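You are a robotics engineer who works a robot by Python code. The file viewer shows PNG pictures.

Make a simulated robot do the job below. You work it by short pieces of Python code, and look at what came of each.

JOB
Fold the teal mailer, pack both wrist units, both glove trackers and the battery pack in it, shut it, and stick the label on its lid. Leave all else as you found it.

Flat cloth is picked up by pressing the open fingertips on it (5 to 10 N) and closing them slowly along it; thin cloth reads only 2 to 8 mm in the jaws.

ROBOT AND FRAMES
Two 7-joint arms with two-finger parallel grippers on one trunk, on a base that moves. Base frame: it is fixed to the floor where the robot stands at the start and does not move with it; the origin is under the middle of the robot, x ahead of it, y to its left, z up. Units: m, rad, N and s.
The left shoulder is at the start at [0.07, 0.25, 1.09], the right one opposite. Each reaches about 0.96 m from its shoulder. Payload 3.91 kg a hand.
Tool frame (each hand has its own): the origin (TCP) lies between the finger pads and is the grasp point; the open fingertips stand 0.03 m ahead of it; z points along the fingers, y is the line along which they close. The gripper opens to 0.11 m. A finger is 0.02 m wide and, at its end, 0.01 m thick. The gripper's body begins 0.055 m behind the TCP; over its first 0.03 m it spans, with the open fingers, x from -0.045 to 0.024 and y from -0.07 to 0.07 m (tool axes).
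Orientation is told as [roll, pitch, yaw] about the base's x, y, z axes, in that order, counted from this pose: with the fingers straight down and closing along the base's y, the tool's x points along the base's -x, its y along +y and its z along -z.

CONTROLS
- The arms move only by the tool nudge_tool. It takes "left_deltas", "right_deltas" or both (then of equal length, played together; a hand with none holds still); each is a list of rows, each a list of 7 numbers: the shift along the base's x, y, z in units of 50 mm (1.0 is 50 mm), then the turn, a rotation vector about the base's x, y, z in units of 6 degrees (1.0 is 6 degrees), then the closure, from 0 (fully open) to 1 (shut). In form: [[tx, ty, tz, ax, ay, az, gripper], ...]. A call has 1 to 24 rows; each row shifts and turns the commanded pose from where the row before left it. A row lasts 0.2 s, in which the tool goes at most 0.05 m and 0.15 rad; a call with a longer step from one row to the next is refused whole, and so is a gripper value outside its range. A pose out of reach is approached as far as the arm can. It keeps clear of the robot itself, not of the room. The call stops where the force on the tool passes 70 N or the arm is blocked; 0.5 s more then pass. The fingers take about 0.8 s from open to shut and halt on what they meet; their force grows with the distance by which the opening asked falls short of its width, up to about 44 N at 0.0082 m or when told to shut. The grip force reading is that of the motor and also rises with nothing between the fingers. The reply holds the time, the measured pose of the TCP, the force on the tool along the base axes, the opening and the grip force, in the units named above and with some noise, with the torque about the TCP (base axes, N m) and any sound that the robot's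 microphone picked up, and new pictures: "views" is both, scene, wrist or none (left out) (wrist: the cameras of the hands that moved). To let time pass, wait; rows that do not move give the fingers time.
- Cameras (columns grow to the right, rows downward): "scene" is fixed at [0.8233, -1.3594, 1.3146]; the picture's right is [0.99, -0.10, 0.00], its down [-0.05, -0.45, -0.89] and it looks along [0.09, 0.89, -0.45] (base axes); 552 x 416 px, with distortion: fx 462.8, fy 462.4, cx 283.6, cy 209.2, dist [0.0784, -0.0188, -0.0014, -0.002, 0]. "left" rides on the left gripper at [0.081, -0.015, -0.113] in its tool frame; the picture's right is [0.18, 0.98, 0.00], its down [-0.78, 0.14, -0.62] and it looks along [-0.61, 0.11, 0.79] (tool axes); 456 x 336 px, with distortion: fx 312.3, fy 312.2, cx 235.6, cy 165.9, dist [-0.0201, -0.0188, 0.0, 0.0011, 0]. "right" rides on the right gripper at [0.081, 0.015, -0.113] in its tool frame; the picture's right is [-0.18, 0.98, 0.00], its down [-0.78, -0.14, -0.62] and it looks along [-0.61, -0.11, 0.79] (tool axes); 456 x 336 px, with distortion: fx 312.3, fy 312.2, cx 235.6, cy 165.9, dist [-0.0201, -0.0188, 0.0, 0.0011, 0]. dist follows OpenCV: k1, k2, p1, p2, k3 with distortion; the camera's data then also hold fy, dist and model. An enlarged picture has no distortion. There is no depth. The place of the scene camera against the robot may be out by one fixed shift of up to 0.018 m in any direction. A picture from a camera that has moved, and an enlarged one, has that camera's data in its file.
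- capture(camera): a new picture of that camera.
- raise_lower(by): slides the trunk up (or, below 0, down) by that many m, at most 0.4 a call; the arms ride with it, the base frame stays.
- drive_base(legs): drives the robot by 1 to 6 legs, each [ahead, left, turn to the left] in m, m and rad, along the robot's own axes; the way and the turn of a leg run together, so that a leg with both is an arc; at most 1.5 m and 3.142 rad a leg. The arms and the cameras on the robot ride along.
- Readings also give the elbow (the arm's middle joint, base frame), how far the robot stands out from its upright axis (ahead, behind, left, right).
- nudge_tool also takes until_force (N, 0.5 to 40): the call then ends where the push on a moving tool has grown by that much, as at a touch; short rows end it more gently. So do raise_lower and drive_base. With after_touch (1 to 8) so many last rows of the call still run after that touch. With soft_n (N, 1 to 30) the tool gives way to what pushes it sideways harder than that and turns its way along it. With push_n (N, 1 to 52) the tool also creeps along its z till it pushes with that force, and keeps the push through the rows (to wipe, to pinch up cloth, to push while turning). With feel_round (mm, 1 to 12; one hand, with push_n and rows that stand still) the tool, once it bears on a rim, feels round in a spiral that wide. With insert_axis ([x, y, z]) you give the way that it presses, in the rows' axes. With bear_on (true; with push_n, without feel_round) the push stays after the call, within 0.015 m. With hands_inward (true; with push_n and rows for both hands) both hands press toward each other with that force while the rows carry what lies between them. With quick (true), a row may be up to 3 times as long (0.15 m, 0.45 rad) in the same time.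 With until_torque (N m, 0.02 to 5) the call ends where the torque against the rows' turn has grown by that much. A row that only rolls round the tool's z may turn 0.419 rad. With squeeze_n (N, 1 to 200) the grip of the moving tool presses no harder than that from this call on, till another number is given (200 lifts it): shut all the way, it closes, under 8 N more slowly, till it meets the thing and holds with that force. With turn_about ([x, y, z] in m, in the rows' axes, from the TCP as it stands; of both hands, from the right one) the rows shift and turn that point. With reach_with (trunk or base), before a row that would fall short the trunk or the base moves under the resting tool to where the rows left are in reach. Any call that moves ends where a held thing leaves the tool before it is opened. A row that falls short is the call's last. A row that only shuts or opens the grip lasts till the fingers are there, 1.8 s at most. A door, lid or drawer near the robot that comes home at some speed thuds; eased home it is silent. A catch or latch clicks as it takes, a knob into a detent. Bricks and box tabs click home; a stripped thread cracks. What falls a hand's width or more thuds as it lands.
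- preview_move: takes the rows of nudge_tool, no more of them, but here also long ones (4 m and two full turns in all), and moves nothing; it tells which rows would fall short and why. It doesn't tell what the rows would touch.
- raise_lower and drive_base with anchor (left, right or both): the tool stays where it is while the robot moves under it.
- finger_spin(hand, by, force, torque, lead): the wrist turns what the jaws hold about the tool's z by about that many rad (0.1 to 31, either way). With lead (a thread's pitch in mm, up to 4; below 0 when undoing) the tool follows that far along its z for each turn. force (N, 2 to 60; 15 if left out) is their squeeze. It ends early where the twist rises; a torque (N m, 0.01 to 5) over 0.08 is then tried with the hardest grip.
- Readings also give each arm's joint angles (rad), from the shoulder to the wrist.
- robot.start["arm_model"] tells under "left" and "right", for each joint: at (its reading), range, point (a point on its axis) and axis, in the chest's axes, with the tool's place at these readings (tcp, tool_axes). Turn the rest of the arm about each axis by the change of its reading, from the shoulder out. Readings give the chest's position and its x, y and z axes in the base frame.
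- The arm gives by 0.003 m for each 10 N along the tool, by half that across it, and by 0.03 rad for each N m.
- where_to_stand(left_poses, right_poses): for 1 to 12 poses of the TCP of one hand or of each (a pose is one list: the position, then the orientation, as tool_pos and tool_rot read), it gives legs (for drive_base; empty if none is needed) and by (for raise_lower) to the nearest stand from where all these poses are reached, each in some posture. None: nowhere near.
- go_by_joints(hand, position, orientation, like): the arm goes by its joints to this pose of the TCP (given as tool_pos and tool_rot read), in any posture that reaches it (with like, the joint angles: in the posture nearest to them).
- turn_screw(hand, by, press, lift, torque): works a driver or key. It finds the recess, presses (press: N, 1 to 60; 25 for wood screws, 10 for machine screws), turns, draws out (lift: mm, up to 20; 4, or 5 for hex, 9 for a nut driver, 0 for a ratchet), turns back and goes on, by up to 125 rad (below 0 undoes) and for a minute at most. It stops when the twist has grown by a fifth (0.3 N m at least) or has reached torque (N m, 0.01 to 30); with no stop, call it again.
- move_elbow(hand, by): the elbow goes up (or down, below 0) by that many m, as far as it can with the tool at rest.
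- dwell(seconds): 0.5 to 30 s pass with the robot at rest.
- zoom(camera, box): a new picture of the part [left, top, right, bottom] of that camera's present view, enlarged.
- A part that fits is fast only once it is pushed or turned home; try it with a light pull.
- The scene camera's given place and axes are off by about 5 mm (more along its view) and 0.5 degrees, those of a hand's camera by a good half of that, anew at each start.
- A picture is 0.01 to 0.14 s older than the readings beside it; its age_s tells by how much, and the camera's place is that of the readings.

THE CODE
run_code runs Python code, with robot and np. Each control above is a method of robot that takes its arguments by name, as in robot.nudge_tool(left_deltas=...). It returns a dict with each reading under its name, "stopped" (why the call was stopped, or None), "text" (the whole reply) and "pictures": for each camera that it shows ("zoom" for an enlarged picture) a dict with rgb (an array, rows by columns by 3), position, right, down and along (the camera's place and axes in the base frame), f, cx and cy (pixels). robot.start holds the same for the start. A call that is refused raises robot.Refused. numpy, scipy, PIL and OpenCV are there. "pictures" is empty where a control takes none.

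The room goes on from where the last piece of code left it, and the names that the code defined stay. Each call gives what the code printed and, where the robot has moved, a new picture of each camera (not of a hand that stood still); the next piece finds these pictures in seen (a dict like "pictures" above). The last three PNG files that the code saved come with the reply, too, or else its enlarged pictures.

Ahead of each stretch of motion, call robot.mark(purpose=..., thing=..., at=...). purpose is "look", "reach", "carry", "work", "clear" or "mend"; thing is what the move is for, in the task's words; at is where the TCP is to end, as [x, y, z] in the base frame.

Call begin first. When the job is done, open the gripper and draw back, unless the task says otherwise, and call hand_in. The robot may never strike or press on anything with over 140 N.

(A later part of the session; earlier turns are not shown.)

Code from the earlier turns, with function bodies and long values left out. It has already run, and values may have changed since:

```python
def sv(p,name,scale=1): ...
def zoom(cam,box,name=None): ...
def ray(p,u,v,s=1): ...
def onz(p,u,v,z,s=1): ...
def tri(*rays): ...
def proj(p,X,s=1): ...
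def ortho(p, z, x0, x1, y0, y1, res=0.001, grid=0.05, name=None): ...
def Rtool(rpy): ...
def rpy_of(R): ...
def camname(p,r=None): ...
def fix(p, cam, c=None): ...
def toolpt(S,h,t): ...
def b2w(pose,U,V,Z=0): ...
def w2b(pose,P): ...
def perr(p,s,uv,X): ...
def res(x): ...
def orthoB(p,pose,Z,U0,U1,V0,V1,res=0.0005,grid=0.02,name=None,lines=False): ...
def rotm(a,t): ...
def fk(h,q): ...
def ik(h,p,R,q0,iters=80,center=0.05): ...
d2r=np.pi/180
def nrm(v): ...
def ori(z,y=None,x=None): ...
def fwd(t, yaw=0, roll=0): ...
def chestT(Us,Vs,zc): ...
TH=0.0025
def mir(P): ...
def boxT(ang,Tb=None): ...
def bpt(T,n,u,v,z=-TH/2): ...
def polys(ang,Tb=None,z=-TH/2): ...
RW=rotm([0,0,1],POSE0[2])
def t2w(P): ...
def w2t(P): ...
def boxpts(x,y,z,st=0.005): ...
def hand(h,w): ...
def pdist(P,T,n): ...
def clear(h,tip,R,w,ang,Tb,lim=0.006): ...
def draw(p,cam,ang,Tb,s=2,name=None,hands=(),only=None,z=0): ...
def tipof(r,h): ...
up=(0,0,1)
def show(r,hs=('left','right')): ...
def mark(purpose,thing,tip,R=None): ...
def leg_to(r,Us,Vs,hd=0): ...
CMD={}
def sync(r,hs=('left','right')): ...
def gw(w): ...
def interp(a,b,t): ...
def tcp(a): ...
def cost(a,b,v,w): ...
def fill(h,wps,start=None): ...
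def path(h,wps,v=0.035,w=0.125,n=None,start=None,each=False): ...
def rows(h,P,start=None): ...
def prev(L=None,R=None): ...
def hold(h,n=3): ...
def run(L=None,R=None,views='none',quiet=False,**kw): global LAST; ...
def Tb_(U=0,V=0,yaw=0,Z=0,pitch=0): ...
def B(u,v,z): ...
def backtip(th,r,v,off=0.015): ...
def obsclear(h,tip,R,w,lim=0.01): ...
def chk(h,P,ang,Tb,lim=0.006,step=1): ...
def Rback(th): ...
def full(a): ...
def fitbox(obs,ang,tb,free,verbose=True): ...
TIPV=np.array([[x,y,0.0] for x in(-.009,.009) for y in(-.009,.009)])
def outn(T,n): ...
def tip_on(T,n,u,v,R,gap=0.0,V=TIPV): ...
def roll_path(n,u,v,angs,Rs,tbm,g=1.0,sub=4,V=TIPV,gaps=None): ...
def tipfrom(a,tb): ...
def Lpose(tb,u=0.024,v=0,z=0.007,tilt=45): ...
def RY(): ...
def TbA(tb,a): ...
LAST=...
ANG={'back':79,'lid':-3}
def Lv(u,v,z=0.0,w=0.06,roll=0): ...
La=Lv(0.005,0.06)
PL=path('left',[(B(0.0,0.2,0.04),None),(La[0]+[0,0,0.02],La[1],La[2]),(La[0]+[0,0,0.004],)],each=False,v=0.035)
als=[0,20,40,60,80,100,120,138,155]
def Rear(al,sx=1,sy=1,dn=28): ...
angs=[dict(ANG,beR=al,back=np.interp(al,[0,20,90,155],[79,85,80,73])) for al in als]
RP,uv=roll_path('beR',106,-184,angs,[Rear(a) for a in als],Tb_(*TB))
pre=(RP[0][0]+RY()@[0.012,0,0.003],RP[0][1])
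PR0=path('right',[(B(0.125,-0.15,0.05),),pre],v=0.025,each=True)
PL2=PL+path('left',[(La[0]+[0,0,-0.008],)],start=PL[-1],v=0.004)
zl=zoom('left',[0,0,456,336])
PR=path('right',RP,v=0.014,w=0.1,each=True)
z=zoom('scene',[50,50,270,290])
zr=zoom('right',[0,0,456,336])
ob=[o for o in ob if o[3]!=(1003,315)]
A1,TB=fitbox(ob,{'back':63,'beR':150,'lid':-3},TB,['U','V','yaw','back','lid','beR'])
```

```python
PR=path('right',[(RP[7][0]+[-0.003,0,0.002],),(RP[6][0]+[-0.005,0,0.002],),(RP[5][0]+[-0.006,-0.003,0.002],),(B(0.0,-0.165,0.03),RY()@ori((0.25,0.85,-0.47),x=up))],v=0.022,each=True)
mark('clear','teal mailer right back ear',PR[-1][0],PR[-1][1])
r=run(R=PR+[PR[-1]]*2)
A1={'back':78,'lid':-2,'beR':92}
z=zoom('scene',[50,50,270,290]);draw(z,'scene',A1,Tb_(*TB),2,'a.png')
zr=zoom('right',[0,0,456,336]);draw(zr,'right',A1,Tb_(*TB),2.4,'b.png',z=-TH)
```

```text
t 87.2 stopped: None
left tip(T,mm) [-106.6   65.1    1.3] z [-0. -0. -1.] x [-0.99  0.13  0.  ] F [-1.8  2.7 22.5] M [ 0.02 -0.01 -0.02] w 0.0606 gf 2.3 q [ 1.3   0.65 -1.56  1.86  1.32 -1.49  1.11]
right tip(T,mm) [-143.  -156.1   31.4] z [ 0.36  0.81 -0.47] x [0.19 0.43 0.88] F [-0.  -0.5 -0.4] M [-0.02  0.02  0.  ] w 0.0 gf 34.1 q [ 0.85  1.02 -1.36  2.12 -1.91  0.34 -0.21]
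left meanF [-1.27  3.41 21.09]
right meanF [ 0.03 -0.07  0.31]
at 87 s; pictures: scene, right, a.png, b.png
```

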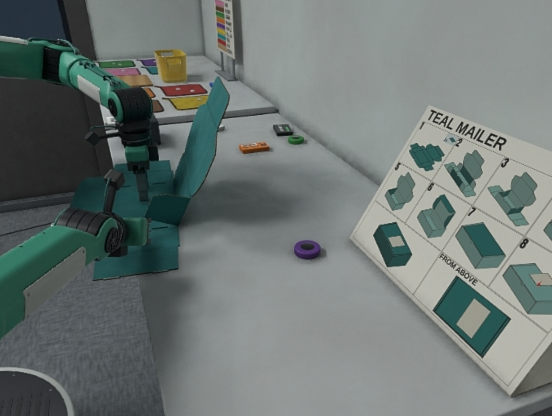

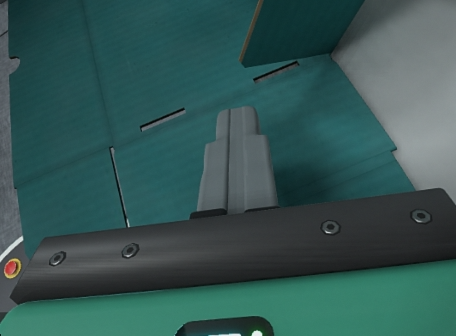

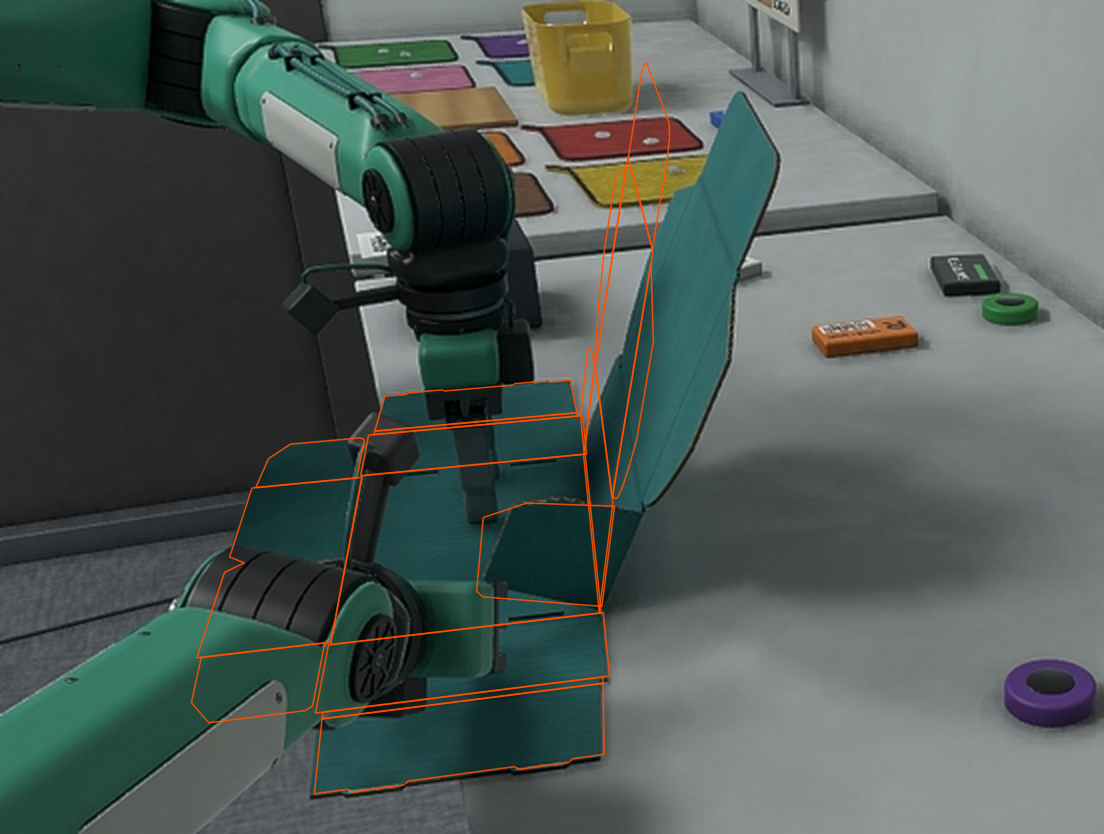

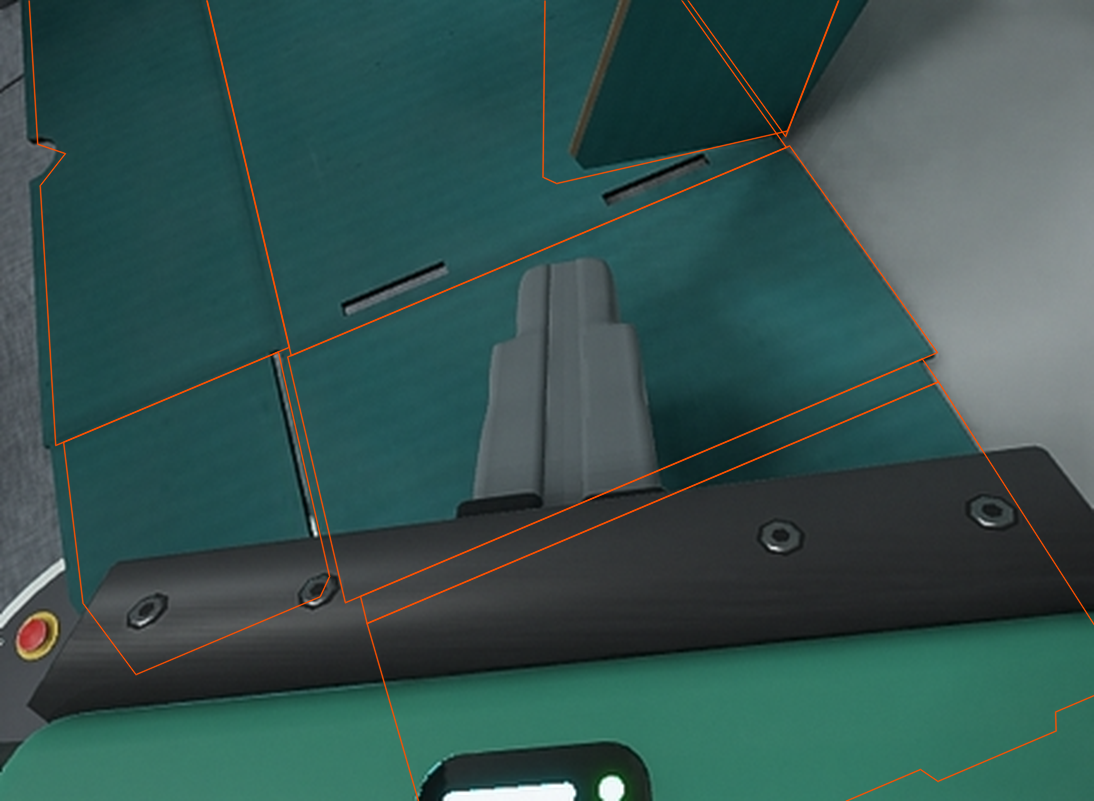

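```python
ob=[('right',zr,2.4,(577,155),'beR',86.5,-195,-TH),('right',zr,2.4,(586,169),'beR',83,-191,-TH),('scene',z,2,(511,512),'beR',136.4,-195,-TH),('scene',z,2,(485,578),'beR',86.5,-195,-TH),('scene',z,2,(643,509),'back',154.5,-120,-TH/2),('right',zr,2.4,(935,351),'owR',80.6,-199),('right',zr,2.4,(45,443),'front',-154.5,-120),('right',zr,2.4,(27,138),'front',-154.5,11),('scene',z,2,(601,755),'iwR',73.5,-278.5),('scene',z,2,(310,793),'iwR',-73.5,-278.5),('scene',z,2,(568,380),'iwL',73.5,278.5),('scene',z,2,(739,279),'lid',310,-112)]
ANG,TB=fitbox(ob,{'back':63,'beR':90,'lid':2},TB,['U','V','yaw','back','lid','beR'])
def iksim(h,P,r=None):
    r=r or LAST;q=np.array(r[h+'_joint angles']);C=np.array(r['chest axes']).T;c=np.array(r['chest position']);out=[]
    for p in P:
        q,e,mg=ik(h,C.T@(t2w(tcp(p))-c),C.T@RW@p[1],q,25,0.01);out.append((np.round(q,2),round(e,3),round(mg,2)))
    return out
ths=[0,10,20,35,50,65,80,95,110,122,132,139]
def Rfr(th):
    dn=np.interp(th,[0,30,90,140],[0,3,22,42])*d2r;return RY()@ori((0.72*np.cos(dn),0.69*np.cos(dn),-np.sin(dn)),x=up)
angs=[dict(ANG,front=th) for th in ths]
RP,uv=roll_path('front',-146,-42,angs,[Rfr(t) for t in ths],Tb_(*TB));print(uv)
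for a,p in zip(angs,RP):
    print(a['front'],np.round(p[0],3),clear('right',p[0],p[1],0,a,Tb_(*TB),0.005),[c for c in clear('left',*tipof(LAST,'left'),.06,a,Tb_(*TB),0.01) if 'base' not in c and 'table' not in c])
p0=RP[0]
PR0=path('right',[(B(-0.175,-0.085,0.035),Rfr(60)),(B(-0.185,-0.07,-0.012),Rfr(0)),(p0[0]+[0,0,-0.006],)],v=0.035,each=True);chk('right',PR0,ANG,Tb_(*TB))
PR=path('right',RP,start=PR0[-1],v=0.015,each=True)
for o in iksim('right',PR0+PR)[::2]:print(o)
prev(R=PR0+PR)
```

```text
{'U': -0.1225, 'V': 0.0071, 'yaw': -7.9, 'back': 63.9, 'lid': -0.7, 'beR': 81.4} res mm [-0.1  1.2 -0.  -0.   0.7 -3.1 -0.6  0.2 -0.5  0.1 -0.2 -0.2 -0.4  0.2  0.5  0.7 -0.3 -0.3  0.2  0.4  0.4 -0.2  0.5 -2.4]
[-116.85    -61.6822]
0 [-0.268 -0.022 -0.012] ['tip+/front:-1', 'fin+/front:-1', 'tip-/front:-1', 'fin-/front:-0'] []
10 [-0.267 -0.022 -0.002] ['tip+/front:-1', 'fin+/front:1', 'tip-/front:0', 'fin-/front:3'] []
20 [-0.265 -0.022  0.007] ['tip+/front:-1', 'fin+/front:2', 'tip-/front:1'] []
35 [-0.259 -0.024  0.02 ] ['tip+/front:-1', 'fin+/front:4', 'tip-/front:3'] []
50 [-0.251 -0.025  0.03 ] ['tip+/front:-1', 'tip-/front:4'] []
65 [-0.24  -0.027  0.038] ['tip+/front:-1'] []
80 [-0.227 -0.03   0.043] ['tip+/front:-1'] []
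95 [-0.214 -0.032  0.044] ['tip+/front:-1'] []
110 [-0.201 -0.034  0.042] ['tip+/front:-1'] []
122 [-0.192 -0.035  0.038] ['tip+/front:-1'] []
132 [-0.187 -0.036  0.034] ['tip+/front:-1', 'tip-/front:4'] []
139 [-0.183 -0.036  0.031] ['tip+/front:-1', 'tip-/front:4'] []
row 8 [-291.  -29.  -15.] ['tip+/front:2']
row 9 [-268.  -22.  -18.] ['tip+/front:5', 'fin+/front:5', 'tip-/front:5', 'fin-/front:5']
(array([ 0.6 ,  0.98, -1.15,  2.21, -2.35,  0.4 ,  0.13]), np.float64(0.0), np.float64(0.3))
(array([ 0.05,  0.73, -0.77,  2.37, -2.82,  0.6 ,  0.22]), np.float64(0.0), np.float64(0.04))
(array([-0.51,  0.19, -0.5 ,  2.43, -2.85,  0.63, -0.39]), np.float64(0.0), np.float64(0.02))
(array([-0.69,  0.1 , -0.53,  2.3 , -2.61,  0.26, -0.79]), np.float64(0.0), np.float64(0.21))
(array([-0.55,  0.19, -0.62,  2.13, -2.34,  0.03, -0.98]), np.float64(0.0), np.float64(0.38))
(array([-0.52,  0.11, -0.58,  2.11, -2.23,  0.1 , -1.09]), np.float64(0.0), np.float64(0.4))
(array([-0.59, -0.03, -0.49,  2.18, -2.27,  0.29, -1.16]), np.float64(0.0), np.float64(0.33))
(array([-0.63, -0.14, -0.44,  2.23, -2.37,  0.44, -1.13]), np.float64(0.0), np.float64(0.26))
(array([-0.64, -0.26, -0.4 ,  2.29, -2.55,  0.61, -1.03]), np.float64(0.0), np.float64(0.15))
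(array([-0.6 , -0.31, -0.4 ,  2.32, -2.73,  0.75, -0.9 ]), np.float64(0.0), np.float64(0.09))
(array([-0.54, -0.36, -0.4 ,  2.34, -2.86,  0.89, -0.81]), np.float64(0.002), np.float64(0.0))
(array([-0.38, -0.4 , -0.39,  2.35, -2.86,  1.19, -0.65]), np.float64(0.077), np.float64(0.0))
(array([ 0.23,  0.27, -0.85,  2.3 , -2.86,  1.38,  0.36]), np.float64(0.069), np.float64(0.0))
right hand would fall short: row 10, 11, 12, 13 (row 10: the arm would meet the robot's body; short by 0.014 m and 0.07 rad; another posture of the arm reaches the last pose; with reach_with the robot looks for a place from which the rows are in reach)
at 87 s; pictures: scene
```

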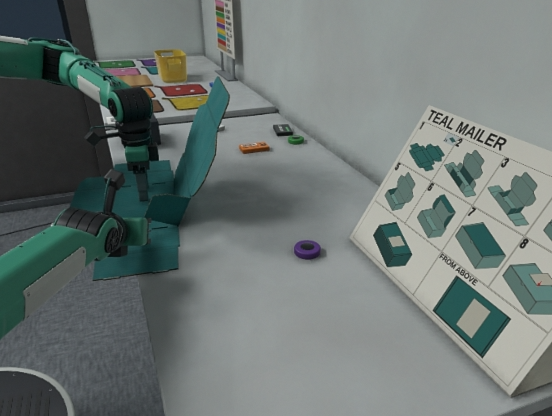

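```python
def shifted(r,dU=0,dV=0,dZ=0):
    s=dict(r);s['chest position']=np.array(r['chest position'])+RW@[dU,dV,dZ];return s
def mgs(h,P,r): 
    o=iksim(h,P,r);return np.array([m if e<0.003 else -e for q,e,m in o]),o[-1][0],min(abs(q[5]) for q,e,m in o)
def Rfr(th,yaw=55):
    dn=np.interp(th,[0,30,90,140],[0,3,18,35])*d2r;return RY()@ori((np.cos(yaw*d2r)*np.cos(dn),np.sin(yaw*d2r)*np.cos(dn),-np.sin(dn)),x=up)
for yaw in(45,58):
  RP,uv=roll_path('front',-148,-55,angs,[Rfr(t,yaw) for t in ths],Tb_(*TB))
  for dU,dV,dZ in((-0.1,0,0),(-0.1,0.05,0),(-0.1,0,0.08),(-0.14,0.03,0)):
    st=(CMD['right'][0]+[dU,dV,dZ],CMD['right'][1],1.0)
    PR0=path('right',[(B(-0.18,-0.1,0.035),Rfr(60,yaw)),(B(-0.19,-0.085,-0.016),Rfr(0,yaw)),(RP[0][0]+[0,0,-0.006],)],v=0.035,each=True,start=st)
    PR=path('right',RP,start=PR0[-1],v=0.03,each=True)
    print(yaw,dU,dV,dZ,*mgs('right',PR0+PR,shifted(LAST,dU,dV,dZ)))
```

```text
45 -0.1 0 0 [ 0.33   0.24   0.06   0.02   0.02   0.18   0.35   0.44   0.5    0.5    0.44   0.38   0.3    0.22   0.18   0.1    0.03  -0.011 -0.022 -0.02  -0.013] [ 0.23  0.13 -0.58  2.07 -2.86  1.21  0.04] 0.1
45 -0.1 0.05 0 [0.33 0.27 0.12 0.05 0.05 0.19 0.34 0.44 0.49 0.47 0.44 0.41 0.37 0.33 0.3  0.22 0.15 0.09 0.06 0.05 0.05] [ 0.13  0.07 -0.38  2.12 -2.82  1.26 -0.18] 0.05
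45 -0.1 0 0.08 [ 0.36   0.24   0.09   0.06   0.09   0.26   0.42   0.51   0.6    0.66   0.65   0.59   0.46   0.32   0.25   0.2    0.17   0.06   0.    -0.015 -0.02 ] [ 0.02 -0.06 -0.4   1.94 -2.86  1.05 -0.3 ] 0.04
45 -0.14 0.03 0 [0.35 0.3  0.14 0.05 0.03 0.16 0.32 0.41 0.48 0.53 0.53 0.48 0.4  0.33 0.25 0.18 0.12 0.07 0.05 0.04 0.05] [ 0.24  0.07 -0.42  1.99 -2.81  1.22 -0.14] 0.1
58 -0.1 0 0 [0.34 0.29 0.18 0.1  0.2  0.34 0.44 0.53 0.55 0.52 0.49 0.45 0.42 0.4  0.37 0.33 0.29 0.27 0.26 0.25] [ 0.27  0.19 -0.54  2.03 -2.61  1.2  -0.18] 0.03
58 -0.1 0.05 0 [0.34 0.29 0.25 0.19 0.29 0.4  0.48 0.53 0.52 0.49 0.46 0.42 0.39 0.37 0.37 0.38 0.4  0.4  0.38 0.38] [ 0.27  0.33 -0.5   2.07 -2.49  1.16 -0.18] 0.02
58 -0.1 0 0.08 [0.38 0.37 0.3  0.24 0.24 0.38 0.48 0.57 0.64 0.7  0.73 0.7  0.65 0.6  0.57 0.51 0.43 0.35 0.3  0.27 0.25] [ 0.14  0.14 -0.5   1.9  -2.61  1.04 -0.36] 0.02
58 -0.14 0.03 0 [0.37 0.34 0.28 0.21 0.3  0.41 0.51 0.59 0.61 0.58 0.55 0.52 0.49 0.47 0.48 0.45 0.42 0.4  0.39 0.39] [ 0.38  0.3  -0.56  1.94 -2.47  1.11 -0.16] 0.01
at 87 s; pictures: none, as the robot has not moved
```

```python
mark('reach','teal mailer front wall',B(-0.19,-0.085,-0.016),Rfr(0,58))
d=rotm([0,0,1],-LAST['robot x, y, heading'][2])@RW@[-0.10,0.05,0]
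r=robot.drive_base(legs=[[float(d[0]),float(d[1]),0.0]],anchor='left');LAST=r;show(r);print(w2t(r['chest position']));print([l for l in r['text'].split('\n') if not l.startswith(('left_','right_'))])
sync(r,['right'])
z=zoom('scene',[50,50,270,290]);draw(z,'scene',ANG,Tb_(*TB),2,'a.png')
```

```text
t 89.9 stopped: None
left tip(T,mm) [-106.7   65.2    1.4] z [-0. -0. -1.] x [-0.99  0.13  0.  ] F [ 2.2  1.  18.2] M [-0.03 -0.07 -0.08] w 0.0606 gf 2.6 q [ 1.34  0.42 -1.54  1.46  1.36 -1.48  0.93]
right tip(T,mm) [-245.4 -105.8   30.6] z [ 0.36  0.81 -0.47] x [0.19 0.43 0.88] F [ 0.2 -0.7 -0.2] M [ 0.01  0.02 -0.02] w 0.0 gf 33.6 q [ 0.87  1.02 -1.37  2.12 -1.92  0.33 -0.2 ]
[-0.7418 -0.0115  0.3475]
['time: 89.9', 'trunk travel left (down, up): [-0.583, 0.357]', 'robot x, y, heading: [-0.0056, -0.5553, 0.261]', 'stands out: [0.69, 0.29, 0.468, 0.656]', 'chest position: [-0.0007, -0.5534, 1.1486]', 'chest axes: [[0.9663, 0.2576, -0.0018], [-0.2576, 0.9663, 0.0005], [0.0019, 0.0, 1.0]]']
at 90 s; pictures: scene, right, a.png
```

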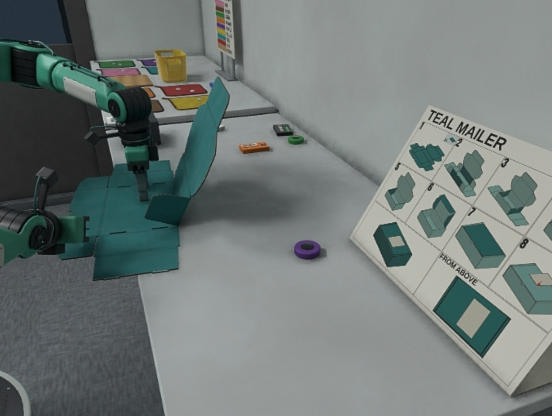

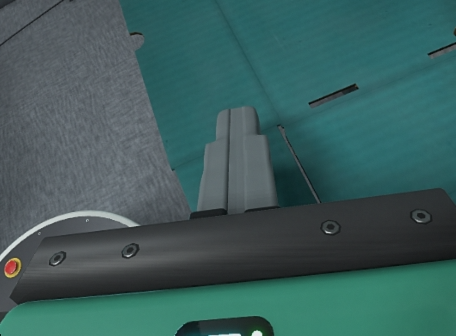

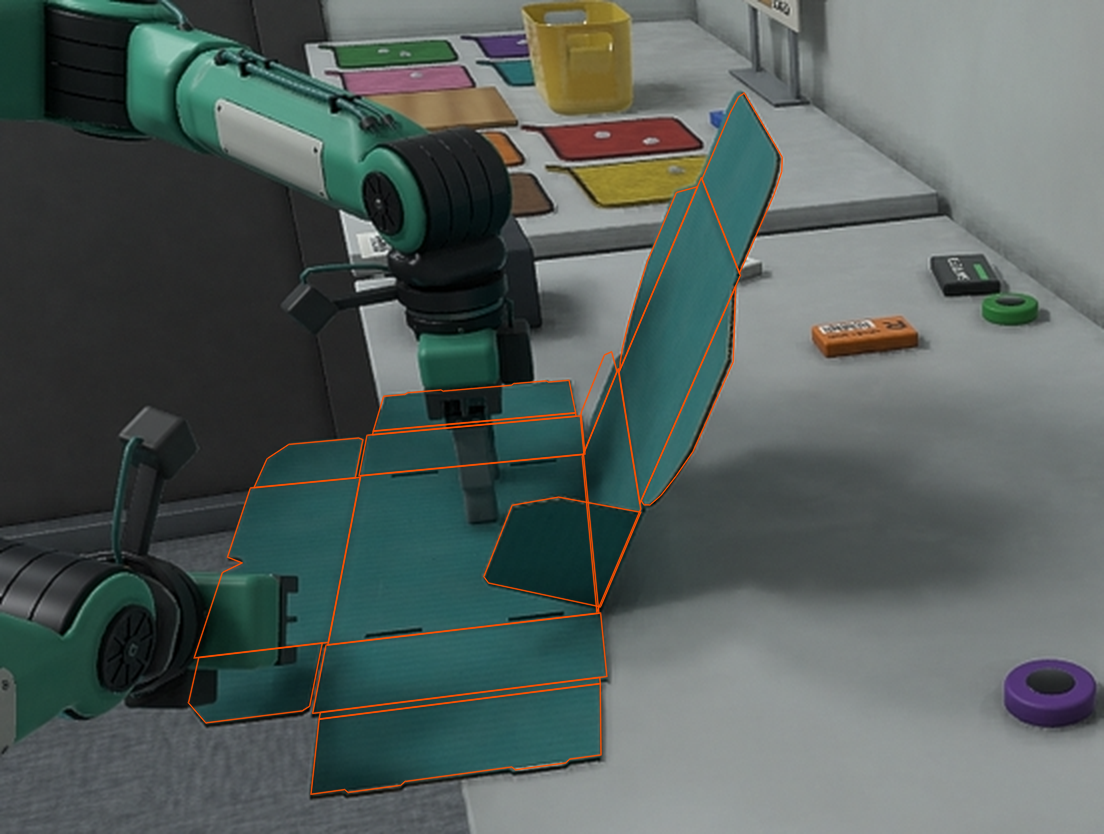

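```python
ths=[0,10,20,35,50,65,80,95,110,125,135,142,150]
angs=[dict(ANG,front=th) for th in ths]
RP,uv=roll_path('front',-149,-55,angs,[Rfr(t,58) for t in ths],Tb_(*TB));print(uv)
for a,p in zip(angs,RP):
    print(a['front'],np.round(p[0],3),clear('right',p[0],p[1],0,a,Tb_(*TB),0.004),[c for c in clear('left',*tipof(LAST,'left'),.06,a,Tb_(*TB),0.01) if 'base' not in c and 'table' not in c])
PR0=path('right',[(B(-0.182,-0.09,0.03),Rfr(60,58)),(B(-0.19,-0.08,-0.02),Rfr(0,58)),(RP[0][0]+[-0.008,-0.004,-0.014],)],v=0.035,each=True);chk('right',PR0,ANG,Tb_(*TB),0.004)
PR=path('right',RP[:10],start=PR0[-1],v=0.015,each=True)
prev(R=PR0+PR)
```

```text
[-116.7031  -70.3186]
0 [-0.271 -0.033 -0.012] ['tip+/front:-1', 'fin+/front:-1', 'tip-/front:-1', 'fin-/front:-1', 'body/feR:-1'] []
10 [-0.27  -0.033 -0.002] ['tip+/front:-1', 'fin+/front:-0', 'tip-/front:0', 'fin-/front:2', 'body/feR:-1'] []
20 [-0.268 -0.033  0.007] ['tip+/front:-1', 'fin+/front:1', 'tip-/front:2', 'body/feR:-1'] []
35 [-0.262 -0.035  0.02 ] ['tip+/front:-1', 'fin+/front:2', 'tip-/front:4', 'body/feR:-1'] []
50 [-0.253 -0.036  0.031] ['tip+/front:-1', 'fin+/front:2', 'body/feR:-1'] []
65 [-0.242 -0.038  0.039] ['tip+/front:-1', 'fin+/front:3', 'body/feR:-1'] []
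80 [-0.229 -0.041  0.043] ['tip+/front:-1', 'body/feR:2'] []
95 [-0.215 -0.043  0.044] ['tip+/front:-1'] []
110 [-0.204 -0.045  0.042] ['tip+/front:-1'] []
125 [-0.195 -0.045  0.038] ['tip+/front:-1'] []
135 [-0.189 -0.046  0.033] ['tip+/front:-1'] []
142 [-0.186 -0.046  0.03 ] ['tip+/front:-1'] []
150 [-0.183 -0.046  0.026] ['tip+/front:-1', 'tip-/front:3'] []
row 7 [-279.  -37.  -26.] ['body/feR:-1']
every row is in reach
at 90 s; pictures: scene
```

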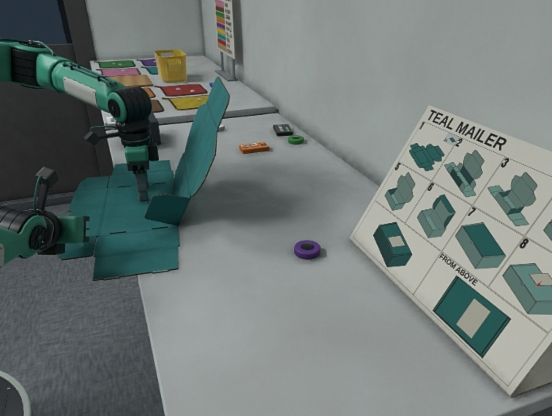

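```python
def Rfr(th,yaw=None):
    yaw=np.interp(th,[0,70,125],[48,48,58])
    dn=np.interp(th,[0,35,90,140],[-10,-4,16,35])*d2r;return RY()@ori((np.cos(yaw*d2r)*np.cos(dn),np.sin(yaw*d2r)*np.cos(dn),-np.sin(dn)),x=up)
RP,uv=roll_path('front',-148,-50,angs,[Rfr(t) for t in ths],Tb_(*TB));print(uv)
for a,p in zip(angs,RP):
    print(a['front'],np.round(p[0],3),clear('right',p[0],p[1],0,a,Tb_(*TB),0.004))
PR0=path('right',[(B(-0.182,-0.09,0.03),Rfr(75)),(B(-0.188,-0.08,-0.02),Rfr(0)),(RP[0][0]+[-0.004,-0.002,-0.008],)],v=0.035,each=True);chk('right',PR0,ANG,Tb_(*TB),0.004)
PR=path('right',RP[:10],start=PR0[-1],v=0.015,each=True)
print(mgs('right',PR0+PR,LAST));prev(R=PR0);prev(R=PR0+PR)
```

```text
[-117.5336  -67.5859]
0 [-0.269 -0.028 -0.011] ['tip+/front:-1', 'fin+/front:3', 'tip-/front:-1', 'fin-/front:3']
10 [-0.269 -0.028 -0.002] ['tip+/front:-1', 'fin+/front:4', 'tip-/front:0']
20 [-0.266 -0.029  0.007] ['tip+/front:-1', 'tip-/front:1']
35 [-0.26 -0.03  0.02] ['tip+/front:-1', 'tip-/front:3']
50 [-0.252 -0.032  0.031] ['tip+/front:-1']
65 [-0.241 -0.034  0.039] ['tip+/front:-1']
80 [-0.228 -0.037  0.044] ['tip+/front:-1']
95 [-0.214 -0.04   0.045] ['tip+/front:-1']
110 [-0.203 -0.042  0.043] ['tip+/front:-1']
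125 [-0.194 -0.043  0.038] ['tip+/front:-1']
135 [-0.188 -0.043  0.034] ['tip+/front:-1']
142 [-0.185 -0.043  0.031] ['tip+/front:-1']
150 [-0.182 -0.044  0.026] ['tip+/front:-1', 'tip-/front:3']
(array([0.34, 0.29, 0.16, 0.08, 0.07, 0.21, 0.36, 0.46, 0.55, 0.61, 0.6 , 0.55, 0.51, 0.49, 0.47, 0.43, 0.4 , 0.38, 0.36, 0.36, 0.35, 0.35, 0.35,
       0.35, 0.37]), array([ 0.13,  0.14, -0.33,  2.09, -2.5 ,  1.19, -0.42]), np.float64(0.02))
every row is in reach
every row is in reach
at 90 s; pictures: scene
```

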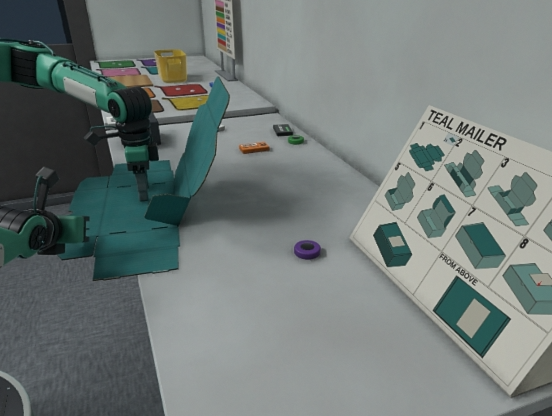

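```python
t,R_,g=CMD['left']
mark('reach','teal mailer front wall',PR0[-1][0],PR0[-1][1])
r=run(L=path('left',[(t+[0,0,-0.004],)],n=3),R=PR0)
zr=zoom('right',[0,0,456,336]);draw(zr,'right',ANG,Tb_(*TB),2.4,'c.png')
err=np.linalg.norm(tipof(r,'right')[0]-PR0[-1][0]);print(err)
if err<0.004:
    mark('work','teal mailer front wall',RP[9][0],RP[9][1])
    r=run(R=PR+[PR[-1]]*4)
    z=zoom('scene',[40,110,220,290]);draw(z,'scene',angs[9],Tb_(*TB),2,'a.png')
    zr=zoom('right',[0,0,456,336]);draw(zr,'right',angs[9],Tb_(*TB),2.4,'b.png',z=-TH)
```

```text
t 92.3 stopped: None
left tip(T,mm) [-104.4   62.7    0.4] z [-0. -0. -1.] x [-0.99  0.13  0.  ] F [ 0.8 -0.2 10.9] M [ 0.04  0.02 -0.01] w 0.06 gf 0.1 q [ 1.33  0.42 -1.54  1.46  1.36 -1.48  0.93]
right tip(T,mm) [-272.3  -29.6  -18.1] z [0.75 0.64 0.17] x [-0.13 -0.11  0.99] F [-0.6  0.1 -0.4] M [-0.03 -0.01 -0.02] w 0.0 gf 33.8 q [-0.1   0.46 -0.74  1.92 -2.51 -0.24 -0.37]
0.001556965653764688
t 96.2 stopped: None
left tip(T,mm) [-103.8   64.6    1. ] z [ 0. -0. -1.] x [-0.99  0.13 -0.  ] F [3.  0.5 9.6] M [-0.01 -0.07  0.15] w 0.0601 gf 0.2 q [ 1.33  0.42 -1.54  1.46  1.36 -1.48  0.93]
right tip(T,mm) [-193.2  -42.1   42. ] z [ 0.56  0.67 -0.49] x [0.31 0.38 0.87] F [-4.2 -2.7  3.7] M [-0.   -0.05 -0.03] w 0.0 gf 34.0 q [ 0.18  0.26 -0.42  2.11 -2.48  1.11 -0.28]
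left meanF [4.01 0.57 9.39]
right meanF [-4.06 -1.87  3.46]
at 96 s; pictures: scene, right, c.png, a.png, b.png
```

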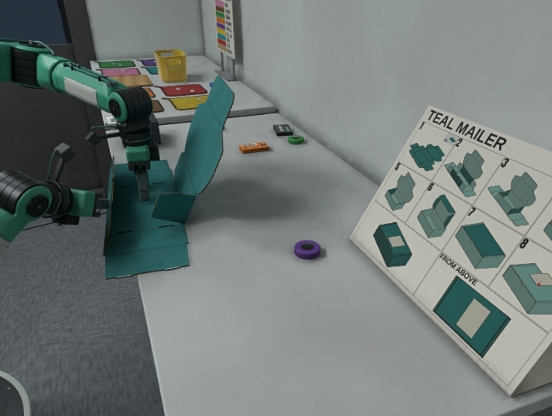

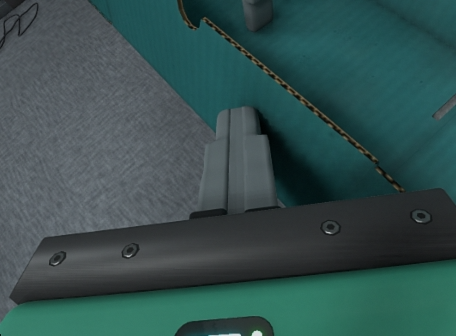

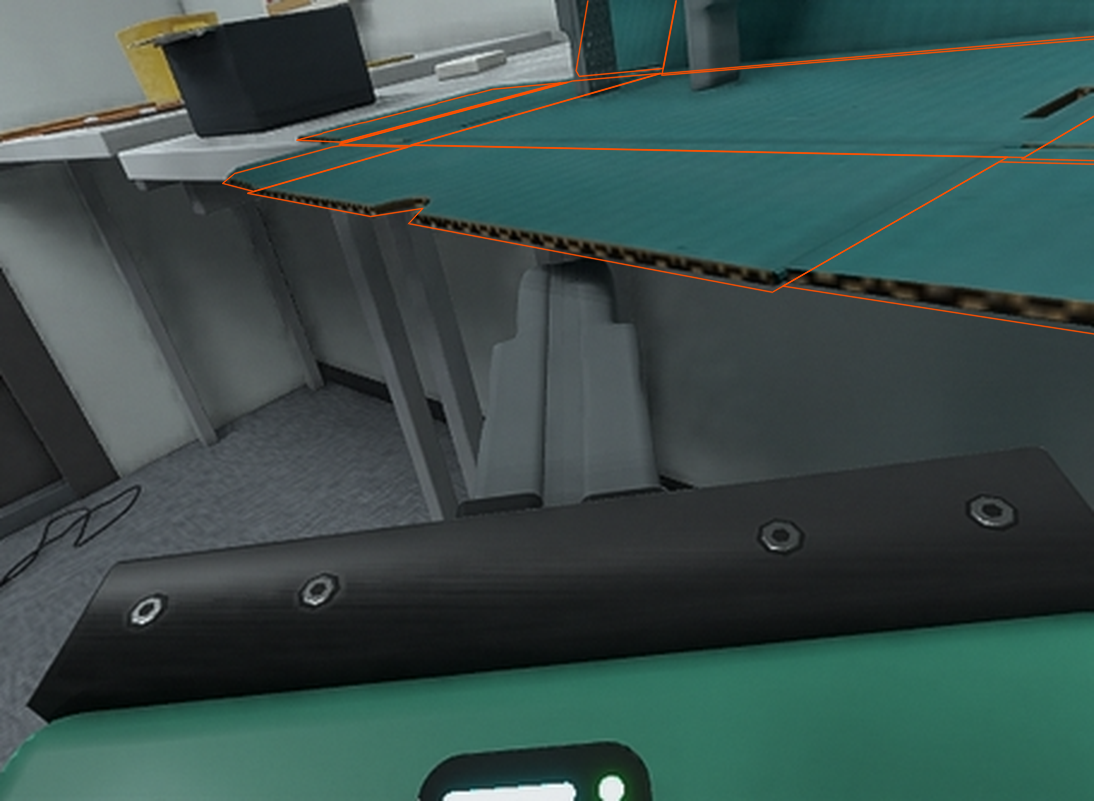

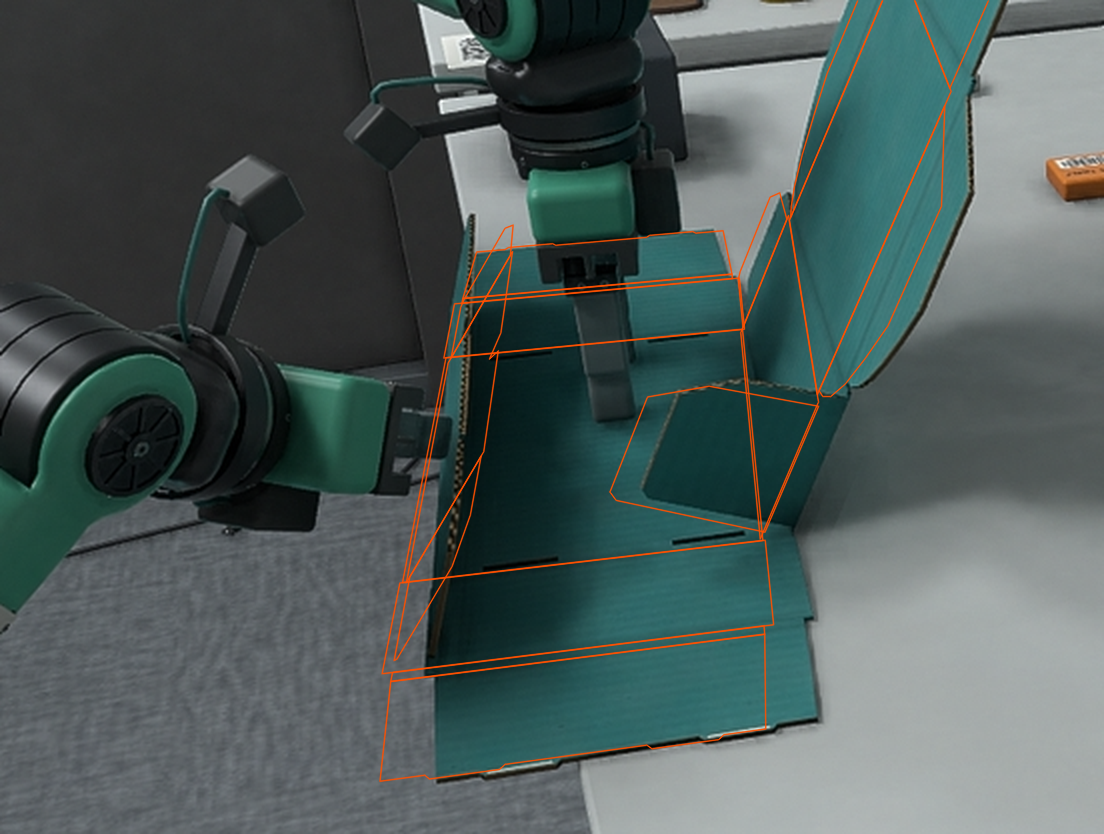

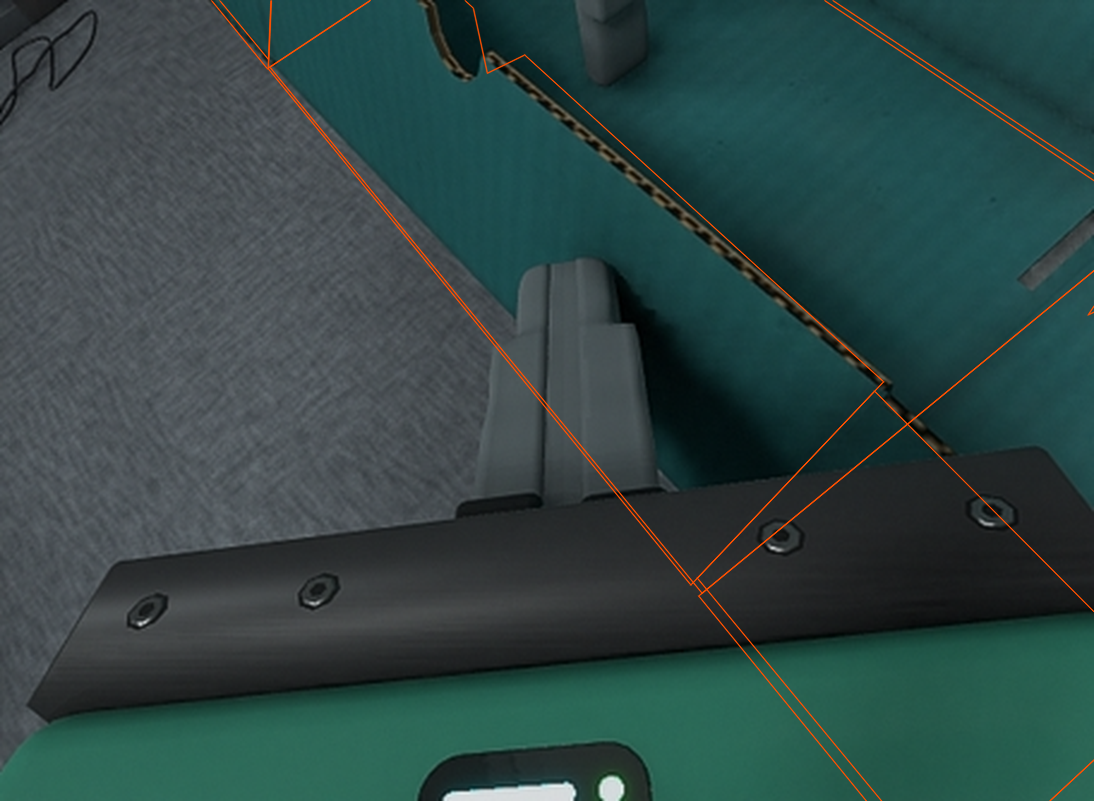

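```python
ob=[('scene',z,2,(436,778),'iwR',-73.5,-278.5),('scene',z,2,(818,717),'iwR',73.5,-278.5),('scene',z,2,(715,231),'iwL',73.5,278.5),('scene',z,2,(816,617),'owR',80.6,-199),('scene',z,2,(471,214),'feL',-136.8,195,-TH/2),('right',zr,2.4,(886,386),'front',-154.5,-120,-TH),('right',zr,2.4,(485,60),'front',-154.5,-11,-TH),('scene',z,2,(678,391),'beR',136.4,-195,-TH),('scene',z,2,(645,488),'beR',86.5,-195,-TH),('scene',z,2,(850,392),'back',154.5,-120,-TH/2),('scene',z,2,(974,78),'lid',310,-112)]
ANG,TB=fitbox(ob,dict(ANG,front=108),TB,['U','V','yaw','back','lid','beR','front'])
tip,R_=tipof(r,'right');T=boxT(ANG,TbA(TB,ANG));W=TIPV@R_.T;k=np.argmin(W@outn(T,'front'));c=np.linalg.inv(T['front'])@np.append(tip+W[k],1);print('contact',c)
print('L in blank',np.linalg.inv(Tb_(*TB))@np.append(tipof(r,'left')[0],1))
draw(zr,'right',ANG,Tb_(*TB),2.4,'b.png',z=-TH)
```

```text
{'U': -0.1138, 'V': 0.0055, 'yaw': -5.2, 'back': 64.6, 'lid': -0.6, 'beR': 84.2, 'front': 107.9} res mm [ 0.9 -0.   0.6 -0.2  0.3 -1.1 -0.6 -1.   0.1  2.7  0.   0.9 -0.3 -1.4  0.4  0.3 -1.1 -0.1 -0.2  0.8 -0.3  1. ]
contact [-0.1161 -0.0633 -0.003   1.    ]
L in blank [0.0045 0.0598 0.001  1.    ]
at 96 s; pictures: b.png
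```

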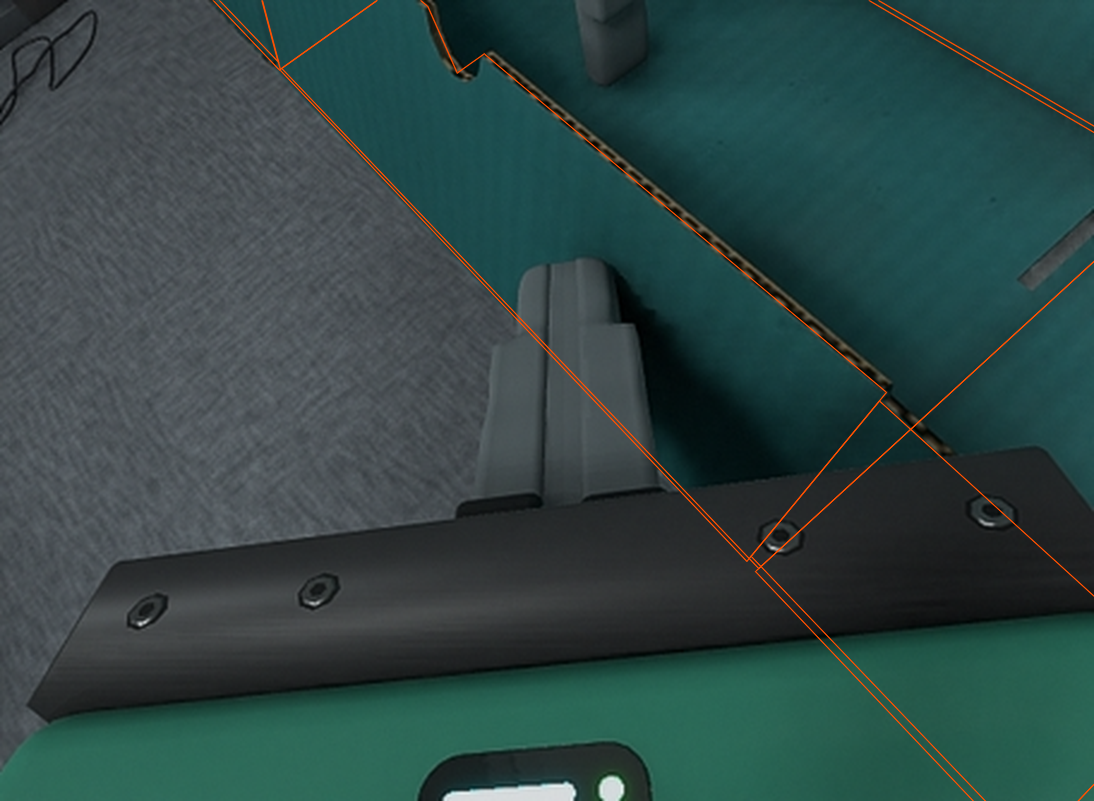

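```python
t,R_,g=CMD['left']
r=run(L=path('left',[(t+[0,0,-0.007],)],n=2),quiet=True)
ths=[108,116,124,130,136,142,148,154]
Rn=CMD['right'][1]
angs=[dict(ANG,front=th) for th in ths]
RP,uv=roll_path('front',-116.1,-63.3,angs,[Rn]*len(ths),Tb_(*TB))
off=CMD['right'][0]-RP[0][0];print(off)
RP=[(p[0]+off,p[1],p[2]) for p in RP]
mark('work','teal mailer front wall',RP[-1][0],RP[-1][1])
r=run(R=path('right',RP[1:4],v=0.006,each=True),quiet=True)
r=run(R=path('right',RP[4:],v=0.002,each=True),until_force=8)
z=zoom('scene',[40,110,220,290]);draw(z,'scene',dict(ANG,front=140),Tb_(*TB),2,'a.png')
zr=zoom('right',[0,0,456,336]);draw(zr,'right',dict(ANG,front=140),Tb_(*TB),2.4,'b.png',z=-TH)
```

```text
[-0.0013 -0.0006 -0.0033]
  >> ["stopped in row 8 (right hand): the force on the tool changed by as much as was asked; the commanded pose now lies on the row's line, as far along as the tool got"]
t 100.2 stopped: stopped in row 8 (right hand): the force on the tool changed by as much as was asked; the commanded pose now lies on the row's line, as far along as the tool got
left tip(T,mm) [-102.8   63.1    2.8] z [ 0.01 -0.   -1.  ] x [-0.99  0.13 -0.01] F [ 3.5 -0.7  3.6] M [-0.03 -0.03  0.03] w 0.0601 gf 0.1 q [ 1.33  0.42 -1.53  1.46  1.35 -1.48  0.93]
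right tip(T,mm) [-176.9  -44.6   33.6] z [ 0.56  0.68 -0.47] x [0.3  0.37 0.88] F [-2.7 -0.3  4.4] M [ 0.04 -0.    0.02] w 0.0 gf 34.3 q [ 0.2   0.26 -0.42  2.05 -2.44  1.07 -0.32]
at 100 s; pictures: scene, right, a.png, b.png
```

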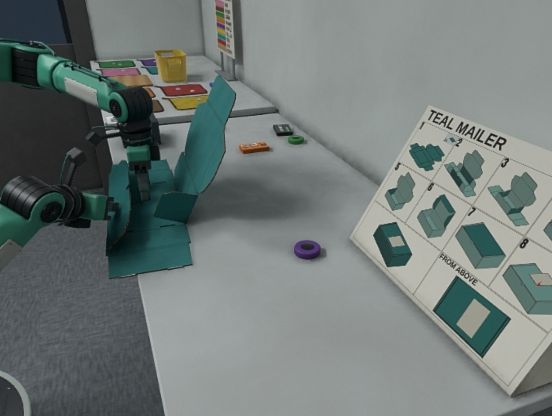

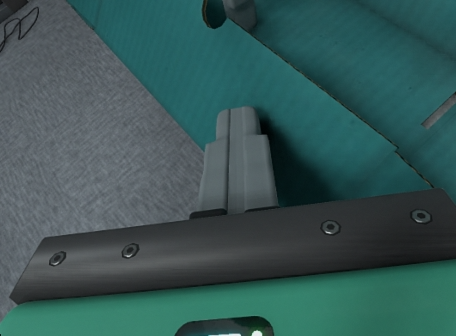

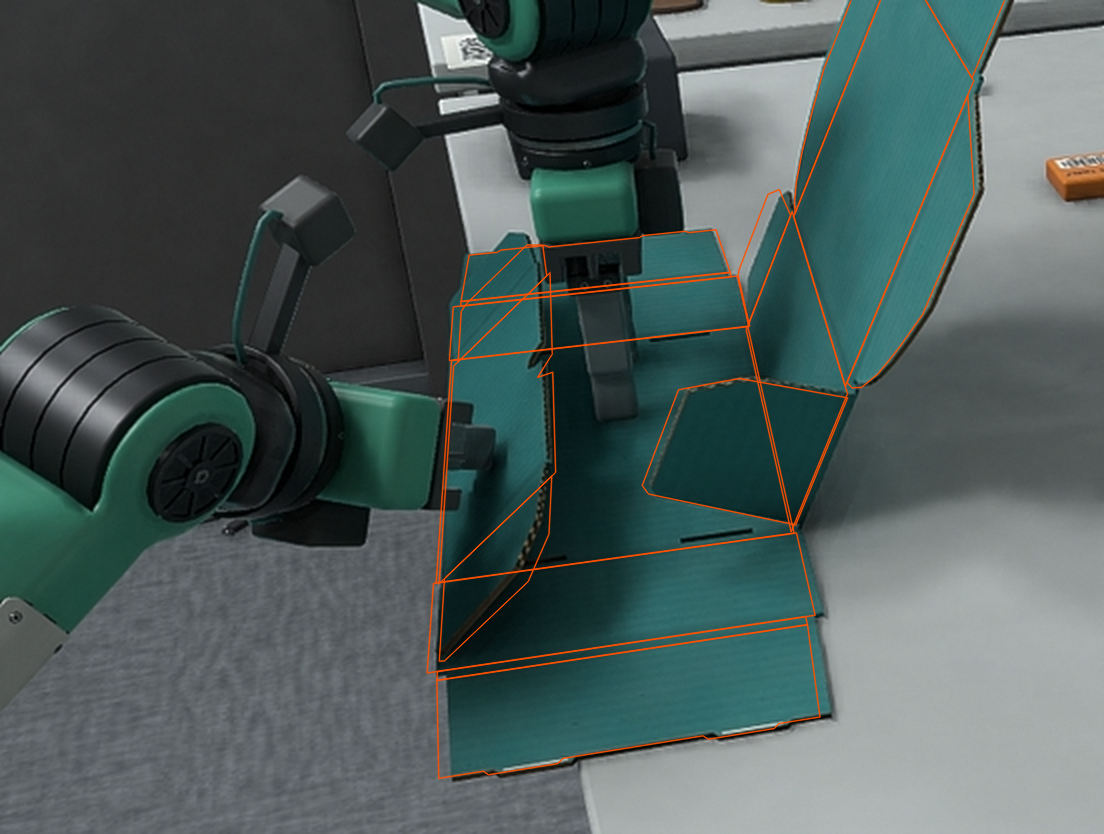

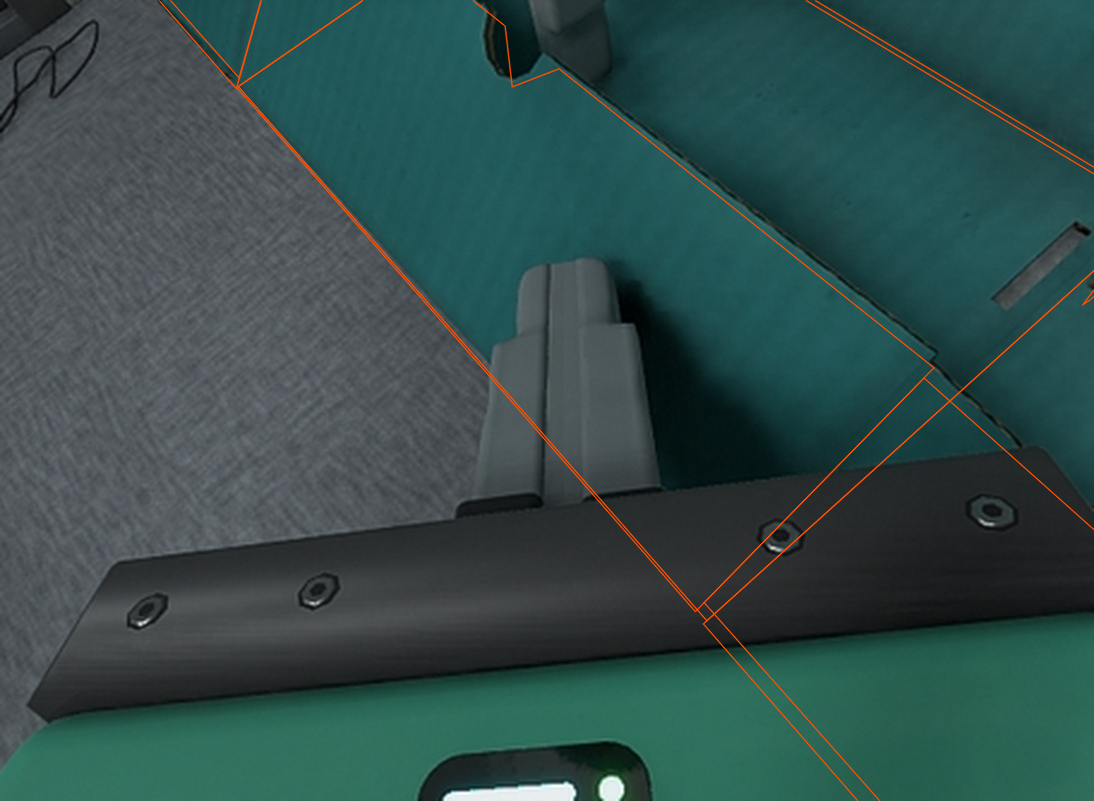

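```python
sync(LAST)
ob=[('scene',z,2,(451,777),'iwR',-73.5,-278.5),('scene',z,2,(831,713),'iwR',73.5,-278.5),('scene',z,2,(714,231),'iwL',73.5,278.5),('scene',z,2,(824,614),'owR',80.6,-199),('right',zr,2.4,(936,357),'front',-154.5,-120,-TH),('right',zr,2.4,(543,53),'front',-154.5,-11,-TH),('scene',z,2,(686,389),'beR',136.4,-195,-TH),('scene',z,2,(855,391),'back',154.5,-120,-TH/2)]
ANG,TB=fitbox(ob,dict(ANG,front=135),TB,['U','V','yaw','back','beR','front'])
tip,R_=tipof(LAST,'right');T=boxT(ANG,TbA(TB,ANG));W=TIPV@R_.T;k=np.argmin(W@outn(T,'front'));c=np.linalg.inv(T['front'])@np.append(tip+W[k],1);print('contact',c)
t,Rl,g=CMD['left']
r=run(L=path('left',[(t+[0,0,-0.0115],)],n=3),quiet=True)
ths=[135,122,108,94,80,66]
RP,uv=roll_path('front',c[0]*1e3,c[1]*1e3,[dict(ANG,front=th) for th in ths],[R_]*len(ths),Tb_(*TB))
mark('clear','teal mailer front wall',RP[-1][0],RP[-1][1])
PR=path('right',RP[1:]+[(RP[-1][0]+[-0.008,0,0.018],)],v=0.012,each=True)
r=run(R=PR+[PR[-1]]*2)
z=zoom('scene',[40,110,220,290]);draw(z,'scene',dict(ANG,front=78),Tb_(*TB),2,'a.png')
zr=zoom('right',[0,0,456,336]);draw(zr,'right',dict(ANG,front=78),Tb_(*TB),2.4,'b.png',z=-TH)
```

```text
{'U': -0.1116, 'V': 0.0055, 'yaw': -4.6, 'back': 64.9, 'beR': 85.3, 'front': 133.8} res mm [ 0.2 -0.2  0.2  0.1  0.3 -1.4 -0.1 -0.9 -0.2  0.7  0.1  0.8 -0.3  0.1  0.4  0.2]
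contact [-0.1151 -0.0639 -0.0031  1.    ]
t 104.2 stopped: None
left tip(T,mm) [-103.    63.     2.5] z [ 0.01 -0.   -1.  ] x [-0.99  0.13 -0.01] F [-2.7  2.3 26.6] M [ 0.1   0.2  -0.01] w 0.0601 gf 0.0 q [ 1.33  0.42 -1.53  1.45  1.35 -1.48  0.92]
right tip(T,mm) [-235.9  -41.5   52.6] z [ 0.56  0.67 -0.49] x [0.32 0.38 0.87] F [-0.1 -0.8 -0.2] M [-0.03  0.01  0.  ] w 0.0 gf 33.7 q [ 0.12  0.28 -0.44  2.22 -2.53  1.15 -0.23]
left meanF [-2.45  2.98 26.95]
right meanF [-0.15 -0.3  -0.14]
at 104 s; pictures: scene, right, a.png, b.png
```

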